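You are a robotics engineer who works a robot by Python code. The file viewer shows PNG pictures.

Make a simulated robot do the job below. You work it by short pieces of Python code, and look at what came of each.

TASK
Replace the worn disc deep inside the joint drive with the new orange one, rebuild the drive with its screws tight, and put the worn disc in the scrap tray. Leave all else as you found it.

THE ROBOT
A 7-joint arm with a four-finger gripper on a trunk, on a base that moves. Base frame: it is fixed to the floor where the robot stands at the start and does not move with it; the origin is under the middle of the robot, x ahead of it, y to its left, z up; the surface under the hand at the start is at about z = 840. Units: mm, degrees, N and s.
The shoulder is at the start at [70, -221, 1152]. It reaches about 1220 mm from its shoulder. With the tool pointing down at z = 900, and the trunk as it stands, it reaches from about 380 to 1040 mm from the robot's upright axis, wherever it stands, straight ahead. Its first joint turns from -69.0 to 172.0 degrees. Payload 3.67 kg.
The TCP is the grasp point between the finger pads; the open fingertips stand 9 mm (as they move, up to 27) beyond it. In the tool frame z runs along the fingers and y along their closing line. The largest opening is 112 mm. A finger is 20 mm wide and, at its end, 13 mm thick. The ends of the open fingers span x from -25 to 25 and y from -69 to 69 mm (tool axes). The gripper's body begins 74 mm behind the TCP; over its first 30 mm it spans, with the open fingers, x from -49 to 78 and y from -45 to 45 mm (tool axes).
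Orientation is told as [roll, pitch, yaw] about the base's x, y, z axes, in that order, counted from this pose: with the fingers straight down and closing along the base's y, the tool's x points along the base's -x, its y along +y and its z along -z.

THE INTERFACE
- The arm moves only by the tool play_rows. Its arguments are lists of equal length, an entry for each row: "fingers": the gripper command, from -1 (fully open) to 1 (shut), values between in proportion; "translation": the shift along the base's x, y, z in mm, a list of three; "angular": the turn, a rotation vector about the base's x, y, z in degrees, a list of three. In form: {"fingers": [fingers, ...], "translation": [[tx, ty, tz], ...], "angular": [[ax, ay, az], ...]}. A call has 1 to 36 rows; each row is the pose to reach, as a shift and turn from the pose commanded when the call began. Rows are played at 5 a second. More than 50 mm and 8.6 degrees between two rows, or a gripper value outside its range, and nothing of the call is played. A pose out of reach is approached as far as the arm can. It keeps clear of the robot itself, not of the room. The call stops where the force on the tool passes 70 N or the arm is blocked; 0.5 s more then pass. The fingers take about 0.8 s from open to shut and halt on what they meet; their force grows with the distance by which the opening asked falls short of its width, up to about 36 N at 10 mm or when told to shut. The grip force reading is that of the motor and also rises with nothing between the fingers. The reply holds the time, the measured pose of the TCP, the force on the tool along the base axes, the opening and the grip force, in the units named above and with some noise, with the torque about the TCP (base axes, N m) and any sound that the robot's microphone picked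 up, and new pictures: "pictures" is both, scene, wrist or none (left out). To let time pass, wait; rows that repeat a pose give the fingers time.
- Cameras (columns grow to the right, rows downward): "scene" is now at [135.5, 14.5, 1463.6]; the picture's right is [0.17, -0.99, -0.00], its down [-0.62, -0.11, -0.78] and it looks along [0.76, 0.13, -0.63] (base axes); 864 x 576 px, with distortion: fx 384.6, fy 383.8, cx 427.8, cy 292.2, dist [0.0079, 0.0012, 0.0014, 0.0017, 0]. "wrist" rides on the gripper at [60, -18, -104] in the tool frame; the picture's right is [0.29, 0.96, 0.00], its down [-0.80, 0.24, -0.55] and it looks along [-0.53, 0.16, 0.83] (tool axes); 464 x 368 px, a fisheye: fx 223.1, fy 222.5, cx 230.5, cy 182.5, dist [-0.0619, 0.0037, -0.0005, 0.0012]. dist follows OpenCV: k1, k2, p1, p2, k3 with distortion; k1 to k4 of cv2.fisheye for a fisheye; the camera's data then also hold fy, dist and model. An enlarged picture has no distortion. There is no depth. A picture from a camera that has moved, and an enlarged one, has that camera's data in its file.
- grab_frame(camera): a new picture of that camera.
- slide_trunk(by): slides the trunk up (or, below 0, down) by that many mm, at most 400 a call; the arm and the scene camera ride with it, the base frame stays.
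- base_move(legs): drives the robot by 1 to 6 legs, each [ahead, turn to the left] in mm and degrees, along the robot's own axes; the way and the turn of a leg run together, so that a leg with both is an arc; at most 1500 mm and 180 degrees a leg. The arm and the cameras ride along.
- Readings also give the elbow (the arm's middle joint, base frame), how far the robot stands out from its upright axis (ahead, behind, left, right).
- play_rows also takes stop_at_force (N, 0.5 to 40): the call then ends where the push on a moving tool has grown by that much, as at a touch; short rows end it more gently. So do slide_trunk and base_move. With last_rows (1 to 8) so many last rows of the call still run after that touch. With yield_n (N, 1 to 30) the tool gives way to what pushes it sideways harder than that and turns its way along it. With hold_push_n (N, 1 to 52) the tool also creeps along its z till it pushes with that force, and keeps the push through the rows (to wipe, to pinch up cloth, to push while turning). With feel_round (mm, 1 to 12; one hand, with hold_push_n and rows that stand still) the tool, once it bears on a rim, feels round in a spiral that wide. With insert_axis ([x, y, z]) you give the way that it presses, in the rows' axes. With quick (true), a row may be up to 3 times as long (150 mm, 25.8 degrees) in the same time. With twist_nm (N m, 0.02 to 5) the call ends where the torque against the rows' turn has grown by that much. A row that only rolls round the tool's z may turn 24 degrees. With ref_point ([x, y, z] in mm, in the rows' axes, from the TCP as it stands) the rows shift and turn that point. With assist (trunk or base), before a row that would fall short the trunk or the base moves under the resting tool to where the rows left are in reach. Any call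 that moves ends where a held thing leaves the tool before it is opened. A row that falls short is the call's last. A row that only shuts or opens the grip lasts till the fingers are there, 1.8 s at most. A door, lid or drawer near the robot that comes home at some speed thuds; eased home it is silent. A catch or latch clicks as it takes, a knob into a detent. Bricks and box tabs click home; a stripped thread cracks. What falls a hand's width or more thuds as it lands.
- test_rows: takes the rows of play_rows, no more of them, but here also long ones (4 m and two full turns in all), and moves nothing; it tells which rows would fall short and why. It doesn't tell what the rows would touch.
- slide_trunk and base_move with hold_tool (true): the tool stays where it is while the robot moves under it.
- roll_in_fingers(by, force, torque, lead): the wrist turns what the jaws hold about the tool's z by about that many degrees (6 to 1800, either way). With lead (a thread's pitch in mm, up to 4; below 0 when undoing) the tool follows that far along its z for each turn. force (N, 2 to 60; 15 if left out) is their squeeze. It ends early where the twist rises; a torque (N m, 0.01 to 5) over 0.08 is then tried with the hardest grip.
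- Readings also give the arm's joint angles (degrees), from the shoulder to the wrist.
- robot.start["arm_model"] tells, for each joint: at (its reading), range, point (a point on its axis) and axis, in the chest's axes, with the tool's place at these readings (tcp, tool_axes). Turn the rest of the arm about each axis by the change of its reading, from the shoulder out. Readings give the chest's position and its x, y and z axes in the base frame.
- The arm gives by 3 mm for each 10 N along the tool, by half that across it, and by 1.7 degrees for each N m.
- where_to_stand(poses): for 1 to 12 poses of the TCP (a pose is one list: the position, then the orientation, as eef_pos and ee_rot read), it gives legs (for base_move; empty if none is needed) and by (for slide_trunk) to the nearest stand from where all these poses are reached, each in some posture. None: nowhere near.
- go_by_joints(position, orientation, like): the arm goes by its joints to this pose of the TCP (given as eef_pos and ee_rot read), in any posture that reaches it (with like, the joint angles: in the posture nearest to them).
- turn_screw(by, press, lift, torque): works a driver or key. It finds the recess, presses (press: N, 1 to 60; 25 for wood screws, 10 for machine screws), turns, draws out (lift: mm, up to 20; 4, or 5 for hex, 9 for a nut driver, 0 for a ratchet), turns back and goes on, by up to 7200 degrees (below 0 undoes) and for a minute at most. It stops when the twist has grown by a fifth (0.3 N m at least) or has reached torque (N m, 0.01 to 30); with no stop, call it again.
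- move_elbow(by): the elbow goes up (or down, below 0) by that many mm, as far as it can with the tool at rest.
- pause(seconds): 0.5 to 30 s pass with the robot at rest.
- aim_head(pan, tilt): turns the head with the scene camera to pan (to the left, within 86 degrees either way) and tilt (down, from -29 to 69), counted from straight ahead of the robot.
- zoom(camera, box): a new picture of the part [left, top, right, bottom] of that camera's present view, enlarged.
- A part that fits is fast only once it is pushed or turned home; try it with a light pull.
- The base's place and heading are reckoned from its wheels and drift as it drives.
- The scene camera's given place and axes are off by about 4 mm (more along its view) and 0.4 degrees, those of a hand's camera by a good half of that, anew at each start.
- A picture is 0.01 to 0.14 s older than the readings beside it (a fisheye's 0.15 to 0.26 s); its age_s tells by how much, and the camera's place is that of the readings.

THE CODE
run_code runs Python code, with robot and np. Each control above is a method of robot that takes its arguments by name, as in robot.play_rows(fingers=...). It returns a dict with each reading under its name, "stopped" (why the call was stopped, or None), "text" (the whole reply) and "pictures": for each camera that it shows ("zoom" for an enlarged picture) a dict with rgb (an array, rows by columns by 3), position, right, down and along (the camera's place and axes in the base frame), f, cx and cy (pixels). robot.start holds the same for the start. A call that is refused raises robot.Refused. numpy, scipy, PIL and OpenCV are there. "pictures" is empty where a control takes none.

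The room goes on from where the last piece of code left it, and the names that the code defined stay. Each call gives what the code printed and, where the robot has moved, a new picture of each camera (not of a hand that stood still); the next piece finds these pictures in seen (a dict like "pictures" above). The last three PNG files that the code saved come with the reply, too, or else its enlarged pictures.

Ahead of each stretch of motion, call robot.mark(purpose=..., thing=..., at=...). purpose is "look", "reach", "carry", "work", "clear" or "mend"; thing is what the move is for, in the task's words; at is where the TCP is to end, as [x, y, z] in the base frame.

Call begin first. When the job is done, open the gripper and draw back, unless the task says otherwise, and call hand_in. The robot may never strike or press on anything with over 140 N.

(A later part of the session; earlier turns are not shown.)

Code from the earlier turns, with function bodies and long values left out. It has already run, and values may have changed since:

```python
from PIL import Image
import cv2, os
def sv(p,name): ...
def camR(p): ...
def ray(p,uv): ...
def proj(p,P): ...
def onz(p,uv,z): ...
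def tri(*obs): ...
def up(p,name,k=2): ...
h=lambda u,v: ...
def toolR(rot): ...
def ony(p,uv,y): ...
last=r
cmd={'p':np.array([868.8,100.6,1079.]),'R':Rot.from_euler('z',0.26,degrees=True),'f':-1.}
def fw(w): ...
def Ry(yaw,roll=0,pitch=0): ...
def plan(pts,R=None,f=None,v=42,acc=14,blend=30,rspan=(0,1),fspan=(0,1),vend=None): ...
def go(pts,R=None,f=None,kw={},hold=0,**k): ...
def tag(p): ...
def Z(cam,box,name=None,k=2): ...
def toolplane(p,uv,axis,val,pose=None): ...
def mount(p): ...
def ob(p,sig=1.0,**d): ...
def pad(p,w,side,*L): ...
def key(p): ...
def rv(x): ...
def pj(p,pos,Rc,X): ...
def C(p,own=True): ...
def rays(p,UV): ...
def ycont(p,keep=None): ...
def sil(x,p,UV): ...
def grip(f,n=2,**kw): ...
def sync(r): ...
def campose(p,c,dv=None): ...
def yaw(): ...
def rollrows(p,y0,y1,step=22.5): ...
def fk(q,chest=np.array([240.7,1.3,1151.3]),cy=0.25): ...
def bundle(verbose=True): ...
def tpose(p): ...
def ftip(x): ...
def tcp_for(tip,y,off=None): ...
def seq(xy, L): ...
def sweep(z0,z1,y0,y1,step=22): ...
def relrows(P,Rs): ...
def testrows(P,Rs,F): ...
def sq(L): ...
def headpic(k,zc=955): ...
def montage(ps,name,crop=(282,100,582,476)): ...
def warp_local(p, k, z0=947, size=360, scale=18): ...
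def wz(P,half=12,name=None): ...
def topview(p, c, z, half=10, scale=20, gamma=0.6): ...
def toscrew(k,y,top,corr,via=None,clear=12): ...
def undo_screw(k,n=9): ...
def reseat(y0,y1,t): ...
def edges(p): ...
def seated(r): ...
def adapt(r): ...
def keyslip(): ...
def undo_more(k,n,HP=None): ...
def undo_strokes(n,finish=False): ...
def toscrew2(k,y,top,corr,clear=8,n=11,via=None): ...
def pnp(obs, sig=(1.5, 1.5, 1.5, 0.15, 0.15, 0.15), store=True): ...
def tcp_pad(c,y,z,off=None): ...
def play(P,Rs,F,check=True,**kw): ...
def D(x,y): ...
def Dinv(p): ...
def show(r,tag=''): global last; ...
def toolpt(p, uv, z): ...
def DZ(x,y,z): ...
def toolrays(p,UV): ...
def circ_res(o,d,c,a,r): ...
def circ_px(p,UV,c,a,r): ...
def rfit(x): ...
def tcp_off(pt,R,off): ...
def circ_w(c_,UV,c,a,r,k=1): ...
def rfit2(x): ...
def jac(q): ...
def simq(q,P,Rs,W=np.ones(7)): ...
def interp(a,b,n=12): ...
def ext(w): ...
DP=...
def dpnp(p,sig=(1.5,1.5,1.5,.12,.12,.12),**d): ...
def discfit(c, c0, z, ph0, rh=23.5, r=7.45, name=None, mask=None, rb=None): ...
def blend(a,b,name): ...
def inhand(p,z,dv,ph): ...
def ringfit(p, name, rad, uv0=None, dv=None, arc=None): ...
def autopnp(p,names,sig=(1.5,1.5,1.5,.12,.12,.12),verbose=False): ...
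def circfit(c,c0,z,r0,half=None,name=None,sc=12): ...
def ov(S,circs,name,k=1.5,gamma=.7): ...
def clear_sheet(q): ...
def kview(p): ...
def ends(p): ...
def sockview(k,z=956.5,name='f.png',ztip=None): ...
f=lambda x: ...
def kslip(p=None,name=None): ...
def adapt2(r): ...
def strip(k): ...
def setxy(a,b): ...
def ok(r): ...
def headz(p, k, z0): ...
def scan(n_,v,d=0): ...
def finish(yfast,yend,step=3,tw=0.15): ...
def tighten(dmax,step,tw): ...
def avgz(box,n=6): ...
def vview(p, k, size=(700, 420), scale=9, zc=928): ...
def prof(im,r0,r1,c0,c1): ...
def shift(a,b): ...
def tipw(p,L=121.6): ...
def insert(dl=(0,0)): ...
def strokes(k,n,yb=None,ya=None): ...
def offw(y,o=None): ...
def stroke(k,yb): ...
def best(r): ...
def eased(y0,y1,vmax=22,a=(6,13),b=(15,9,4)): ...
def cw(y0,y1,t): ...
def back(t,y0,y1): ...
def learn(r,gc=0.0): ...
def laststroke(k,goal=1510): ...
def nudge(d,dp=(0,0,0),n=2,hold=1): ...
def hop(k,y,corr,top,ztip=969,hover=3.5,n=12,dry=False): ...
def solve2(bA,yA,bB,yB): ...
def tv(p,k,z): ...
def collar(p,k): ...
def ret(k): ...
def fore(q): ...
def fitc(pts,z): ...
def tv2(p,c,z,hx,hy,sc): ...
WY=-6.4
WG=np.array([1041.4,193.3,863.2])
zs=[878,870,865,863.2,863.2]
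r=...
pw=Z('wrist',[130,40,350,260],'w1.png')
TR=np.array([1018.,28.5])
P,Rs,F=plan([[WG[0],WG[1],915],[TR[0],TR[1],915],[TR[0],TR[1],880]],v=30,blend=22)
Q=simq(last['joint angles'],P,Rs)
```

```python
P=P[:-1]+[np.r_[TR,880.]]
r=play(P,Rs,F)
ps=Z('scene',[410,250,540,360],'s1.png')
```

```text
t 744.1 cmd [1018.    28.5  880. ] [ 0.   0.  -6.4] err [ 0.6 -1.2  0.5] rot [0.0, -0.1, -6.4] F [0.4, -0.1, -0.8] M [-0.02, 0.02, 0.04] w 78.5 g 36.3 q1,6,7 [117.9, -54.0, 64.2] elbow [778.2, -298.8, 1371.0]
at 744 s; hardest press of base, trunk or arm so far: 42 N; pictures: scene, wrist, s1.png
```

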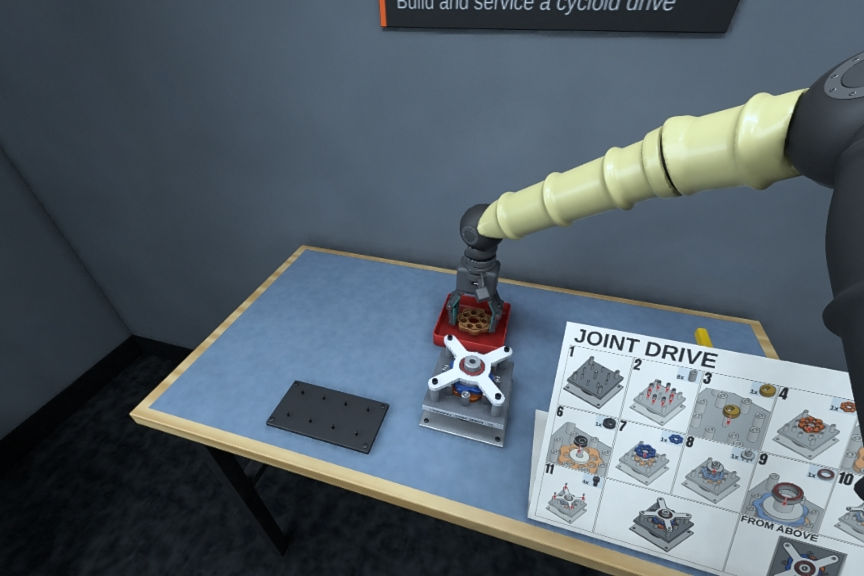

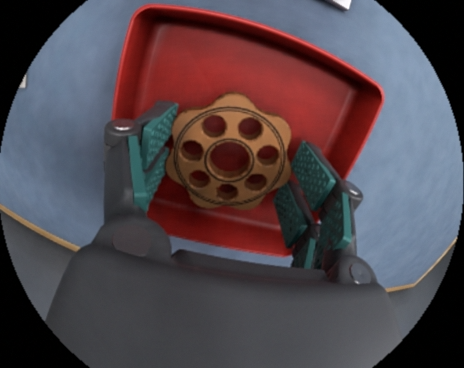

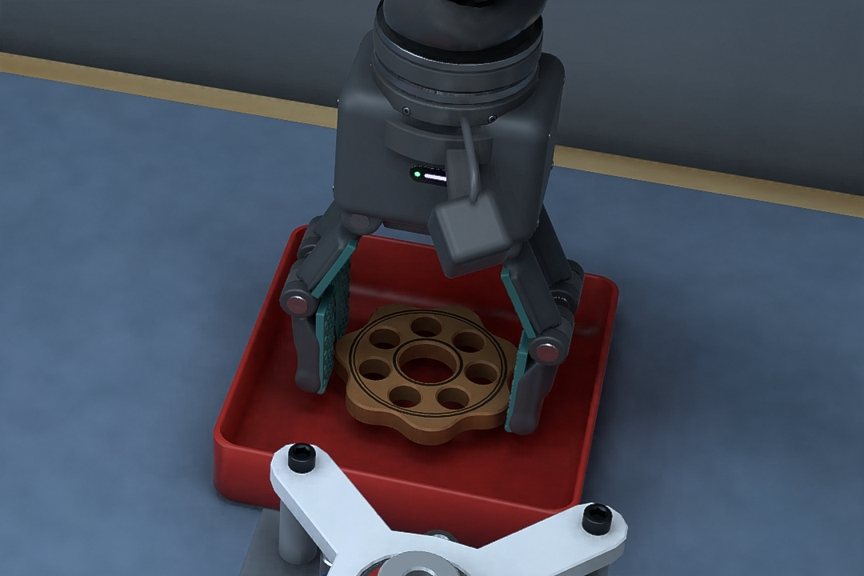

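```python
zs=[876,872,869,867,865.5,864.5,863.5,862.5]
r=play([np.r_[TR,z] for z in zs],[Ry(WY)]*len(zs),[cmd['f']]*len(zs),stop_at_force=3)
ps=Z('scene',[410,250,540,360],'s1.png')
```

```text
t 745.7 cmd [1018.    28.5  868.1] [ 0.   0.  -6.4] err [0.6 0.6 0. ] rot [0.1, -0.1, -6.4] F [-0.3, -0.7, -1.4] M [-0.01, -0.02, -0.02] w 78.5 g 36.4 q1,6,7 [117.2, -53.1, 64.3] elbow [780.8, -289.8, 1363.7]
   | stopped in row 6: the force on the tool changed by as much as was asked; the commanded pose now lies on the row's line, as far along as the tool got
at 746 s; hardest press of base, trunk or arm so far: 42 N; pictures: scene, wrist, s1.png
```

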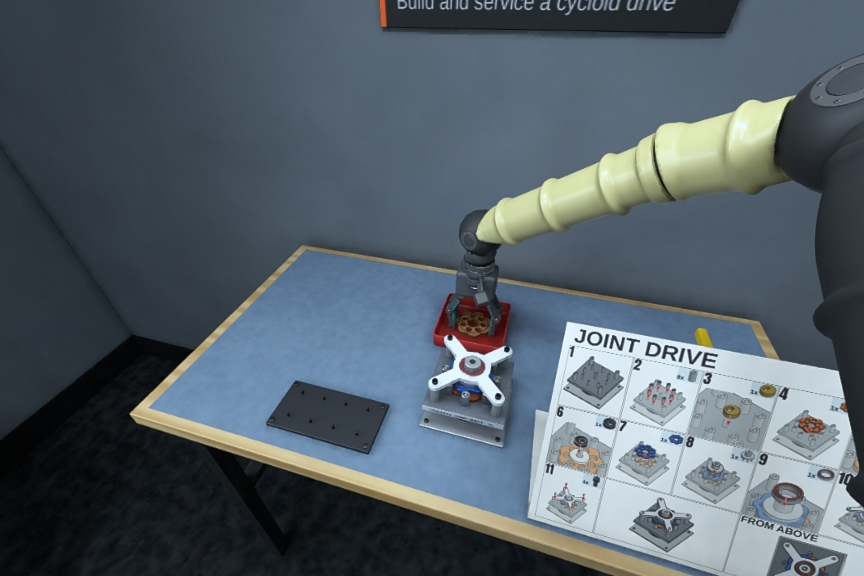

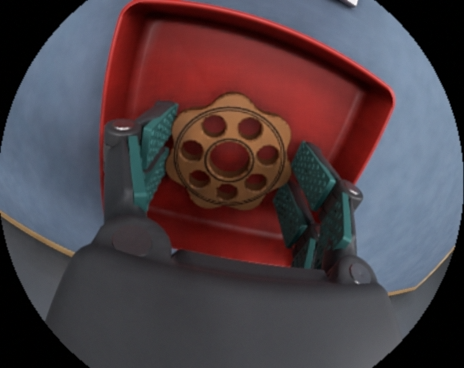

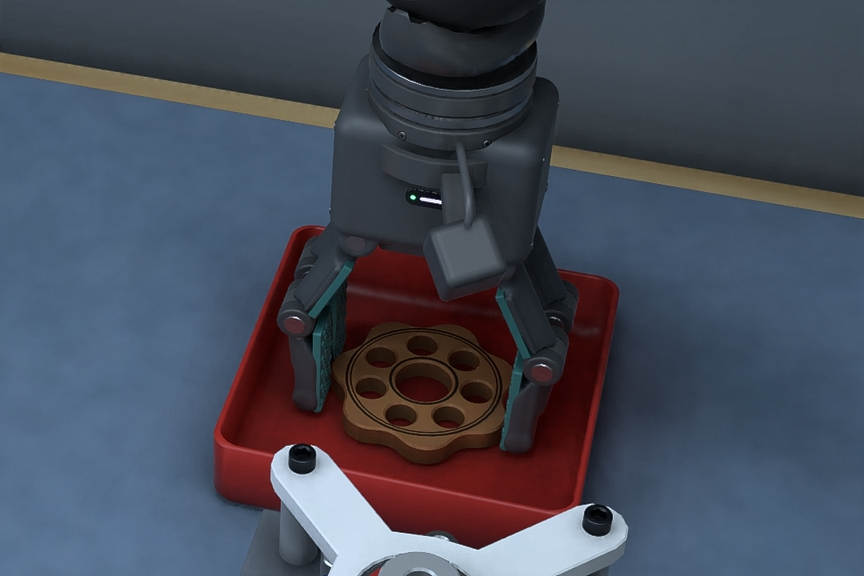

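```python
END=[985,110,1080]
robot.mark(purpose='clear',thing='worn disc',at=END)
p0=cmd['p'].copy()
Pa=[p0+[0,0,-0.5],p0+[0,0,-0.5]];Fa=[fw(86),fw(88)]
cmd0=dict(cmd);cmd['f']=fw(88)
P,Rs,F=plan([[TR[0],TR[1],935],END],f=-1,v=40,fspan=(0.35,0.8))
cmd['f']=cmd0['f']
r=play(Pa+list(P),[Ry(WY)]*2+list(Rs),Fa+list(F))
a=Z('scene',[405,280,535,455],'e1.png')
b=Z('scene',[425,325,520,420],'e2.png')
c=Z('scene',[515,300,864,576],'e3.png')
```

```text
t 748.5 cmd [ 985.  110. 1080.] [ 0.   0.  -6.4] err [ 0.6 -1.   2.2] rot [-0.2, -0.2, -6.5] F [0.1, 0.0, -0.2] M [0.01, -0.02, 0.03] w 111.9 g 0.0 q1,6,7 [129.5, -67.4, 65.1] elbow [726.4, -261.5, 1464.1]
at 748 s; hardest press of base, trunk or arm so far: 42 N; pictures: scene, wrist, e1.png, e2.png, e3.png
```

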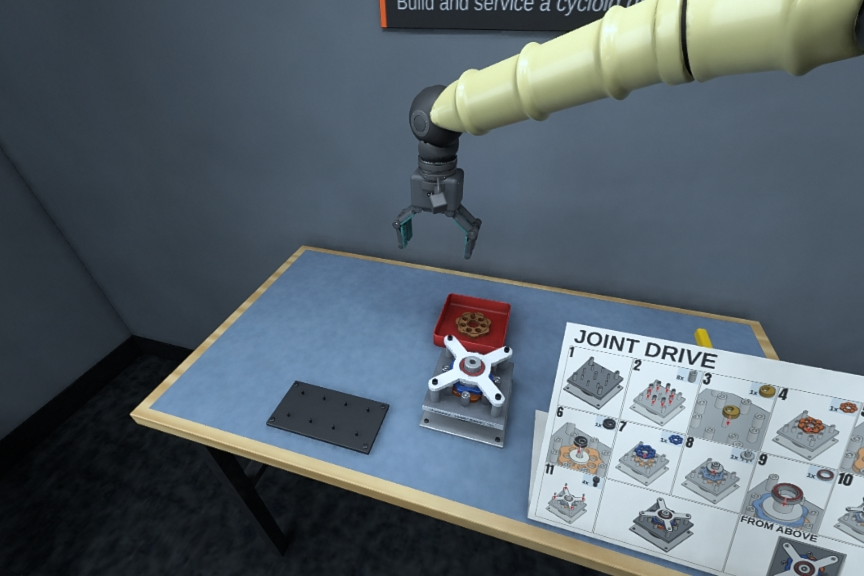

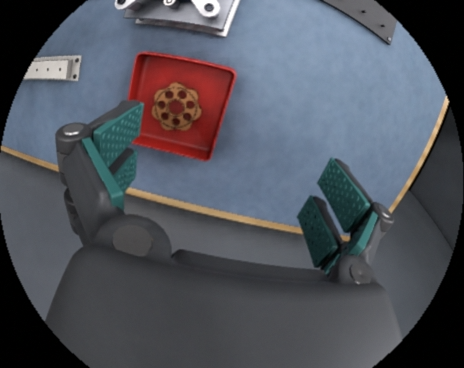

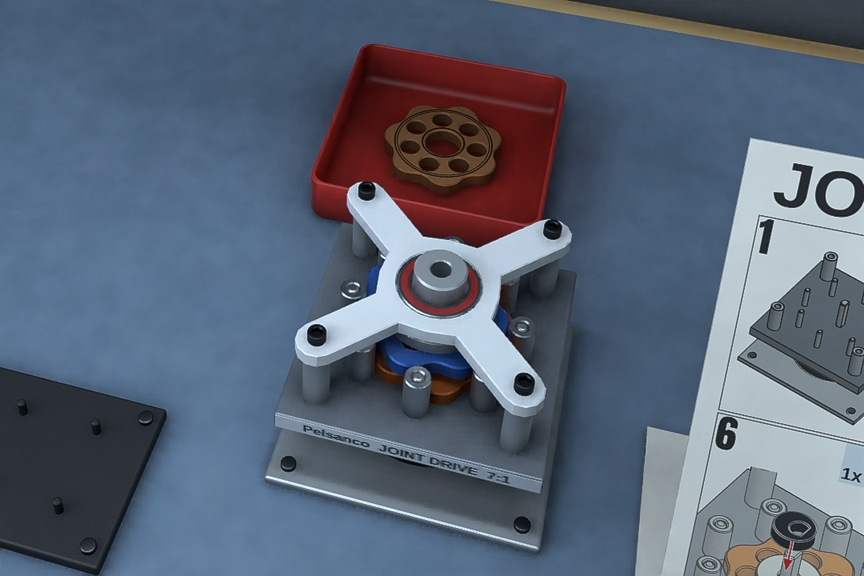

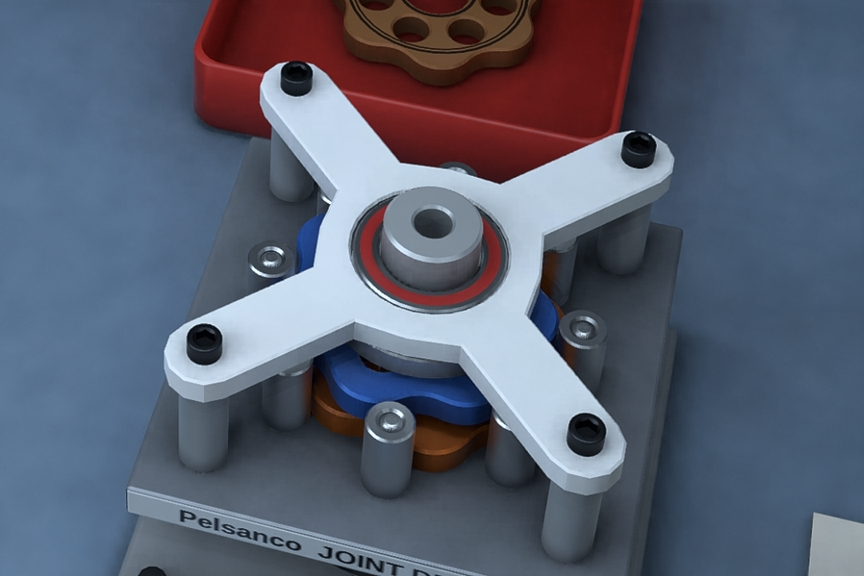

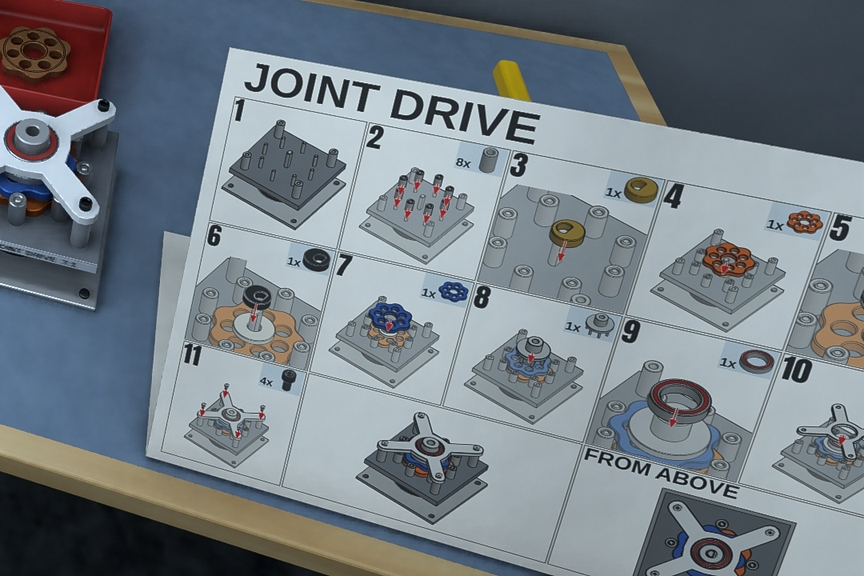

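```python
ims=[]
for n,(u,v) in dict(FL=(450,338),FR=(506,350),NL=(434,382),NR=(497,397)).items():
    p=Z('scene',[u-15,v-10,u+15,v+10])
    c=C(p);o=DP['o'+n]
    uv=proj(c,[np.r_[o[:2],948.]])[0]
    x0,y0=int(uv[0]),int(uv[1])
    im=p['rgb'][max(0,y0-70):y0+70,max(0,x0-70):x0+70]
    ims.append(cv2.resize(im,(480,480),interpolation=cv2.INTER_CUBIC))
Image.fromarray(np.vstack([np.hstack(ims[:2]),np.hstack(ims[2:])])).save('scr.png')
```

```text
at 748 s; hardest press of base, trunk or arm so far: 42 N; pictures: scr.png
```

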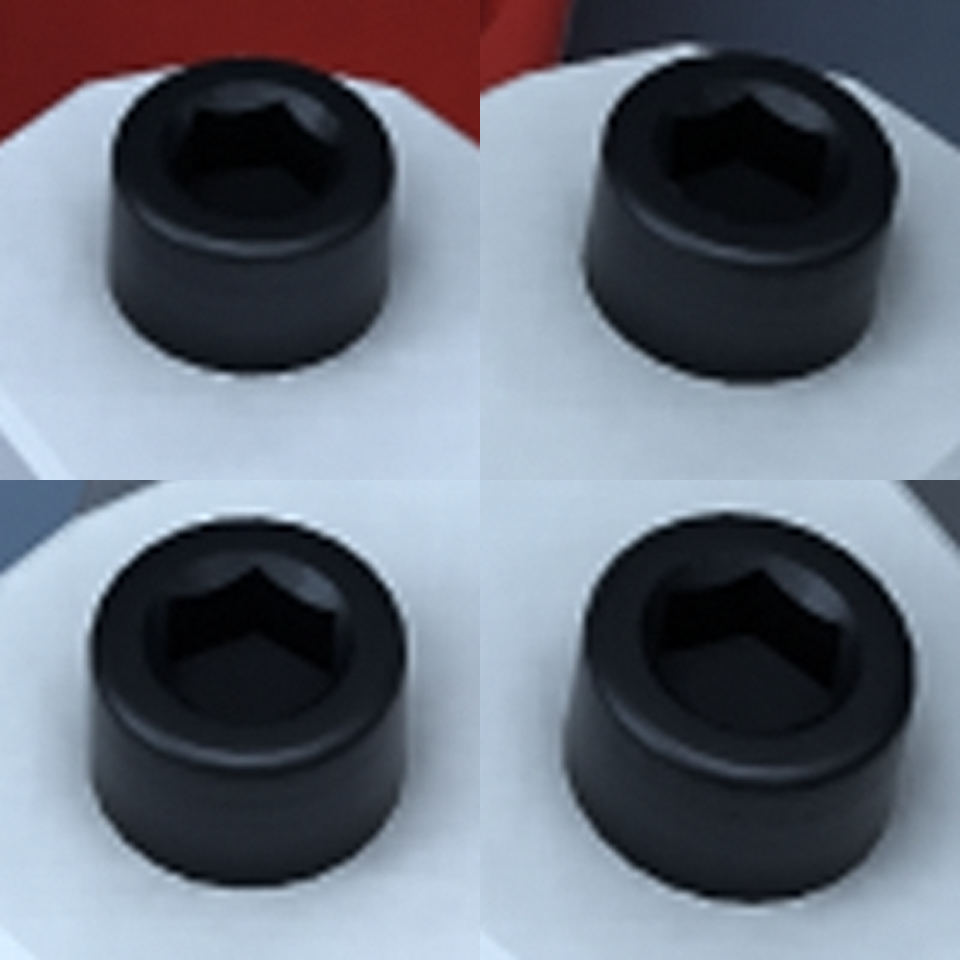

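Request:
hand_in()

```text
Handed in.
```

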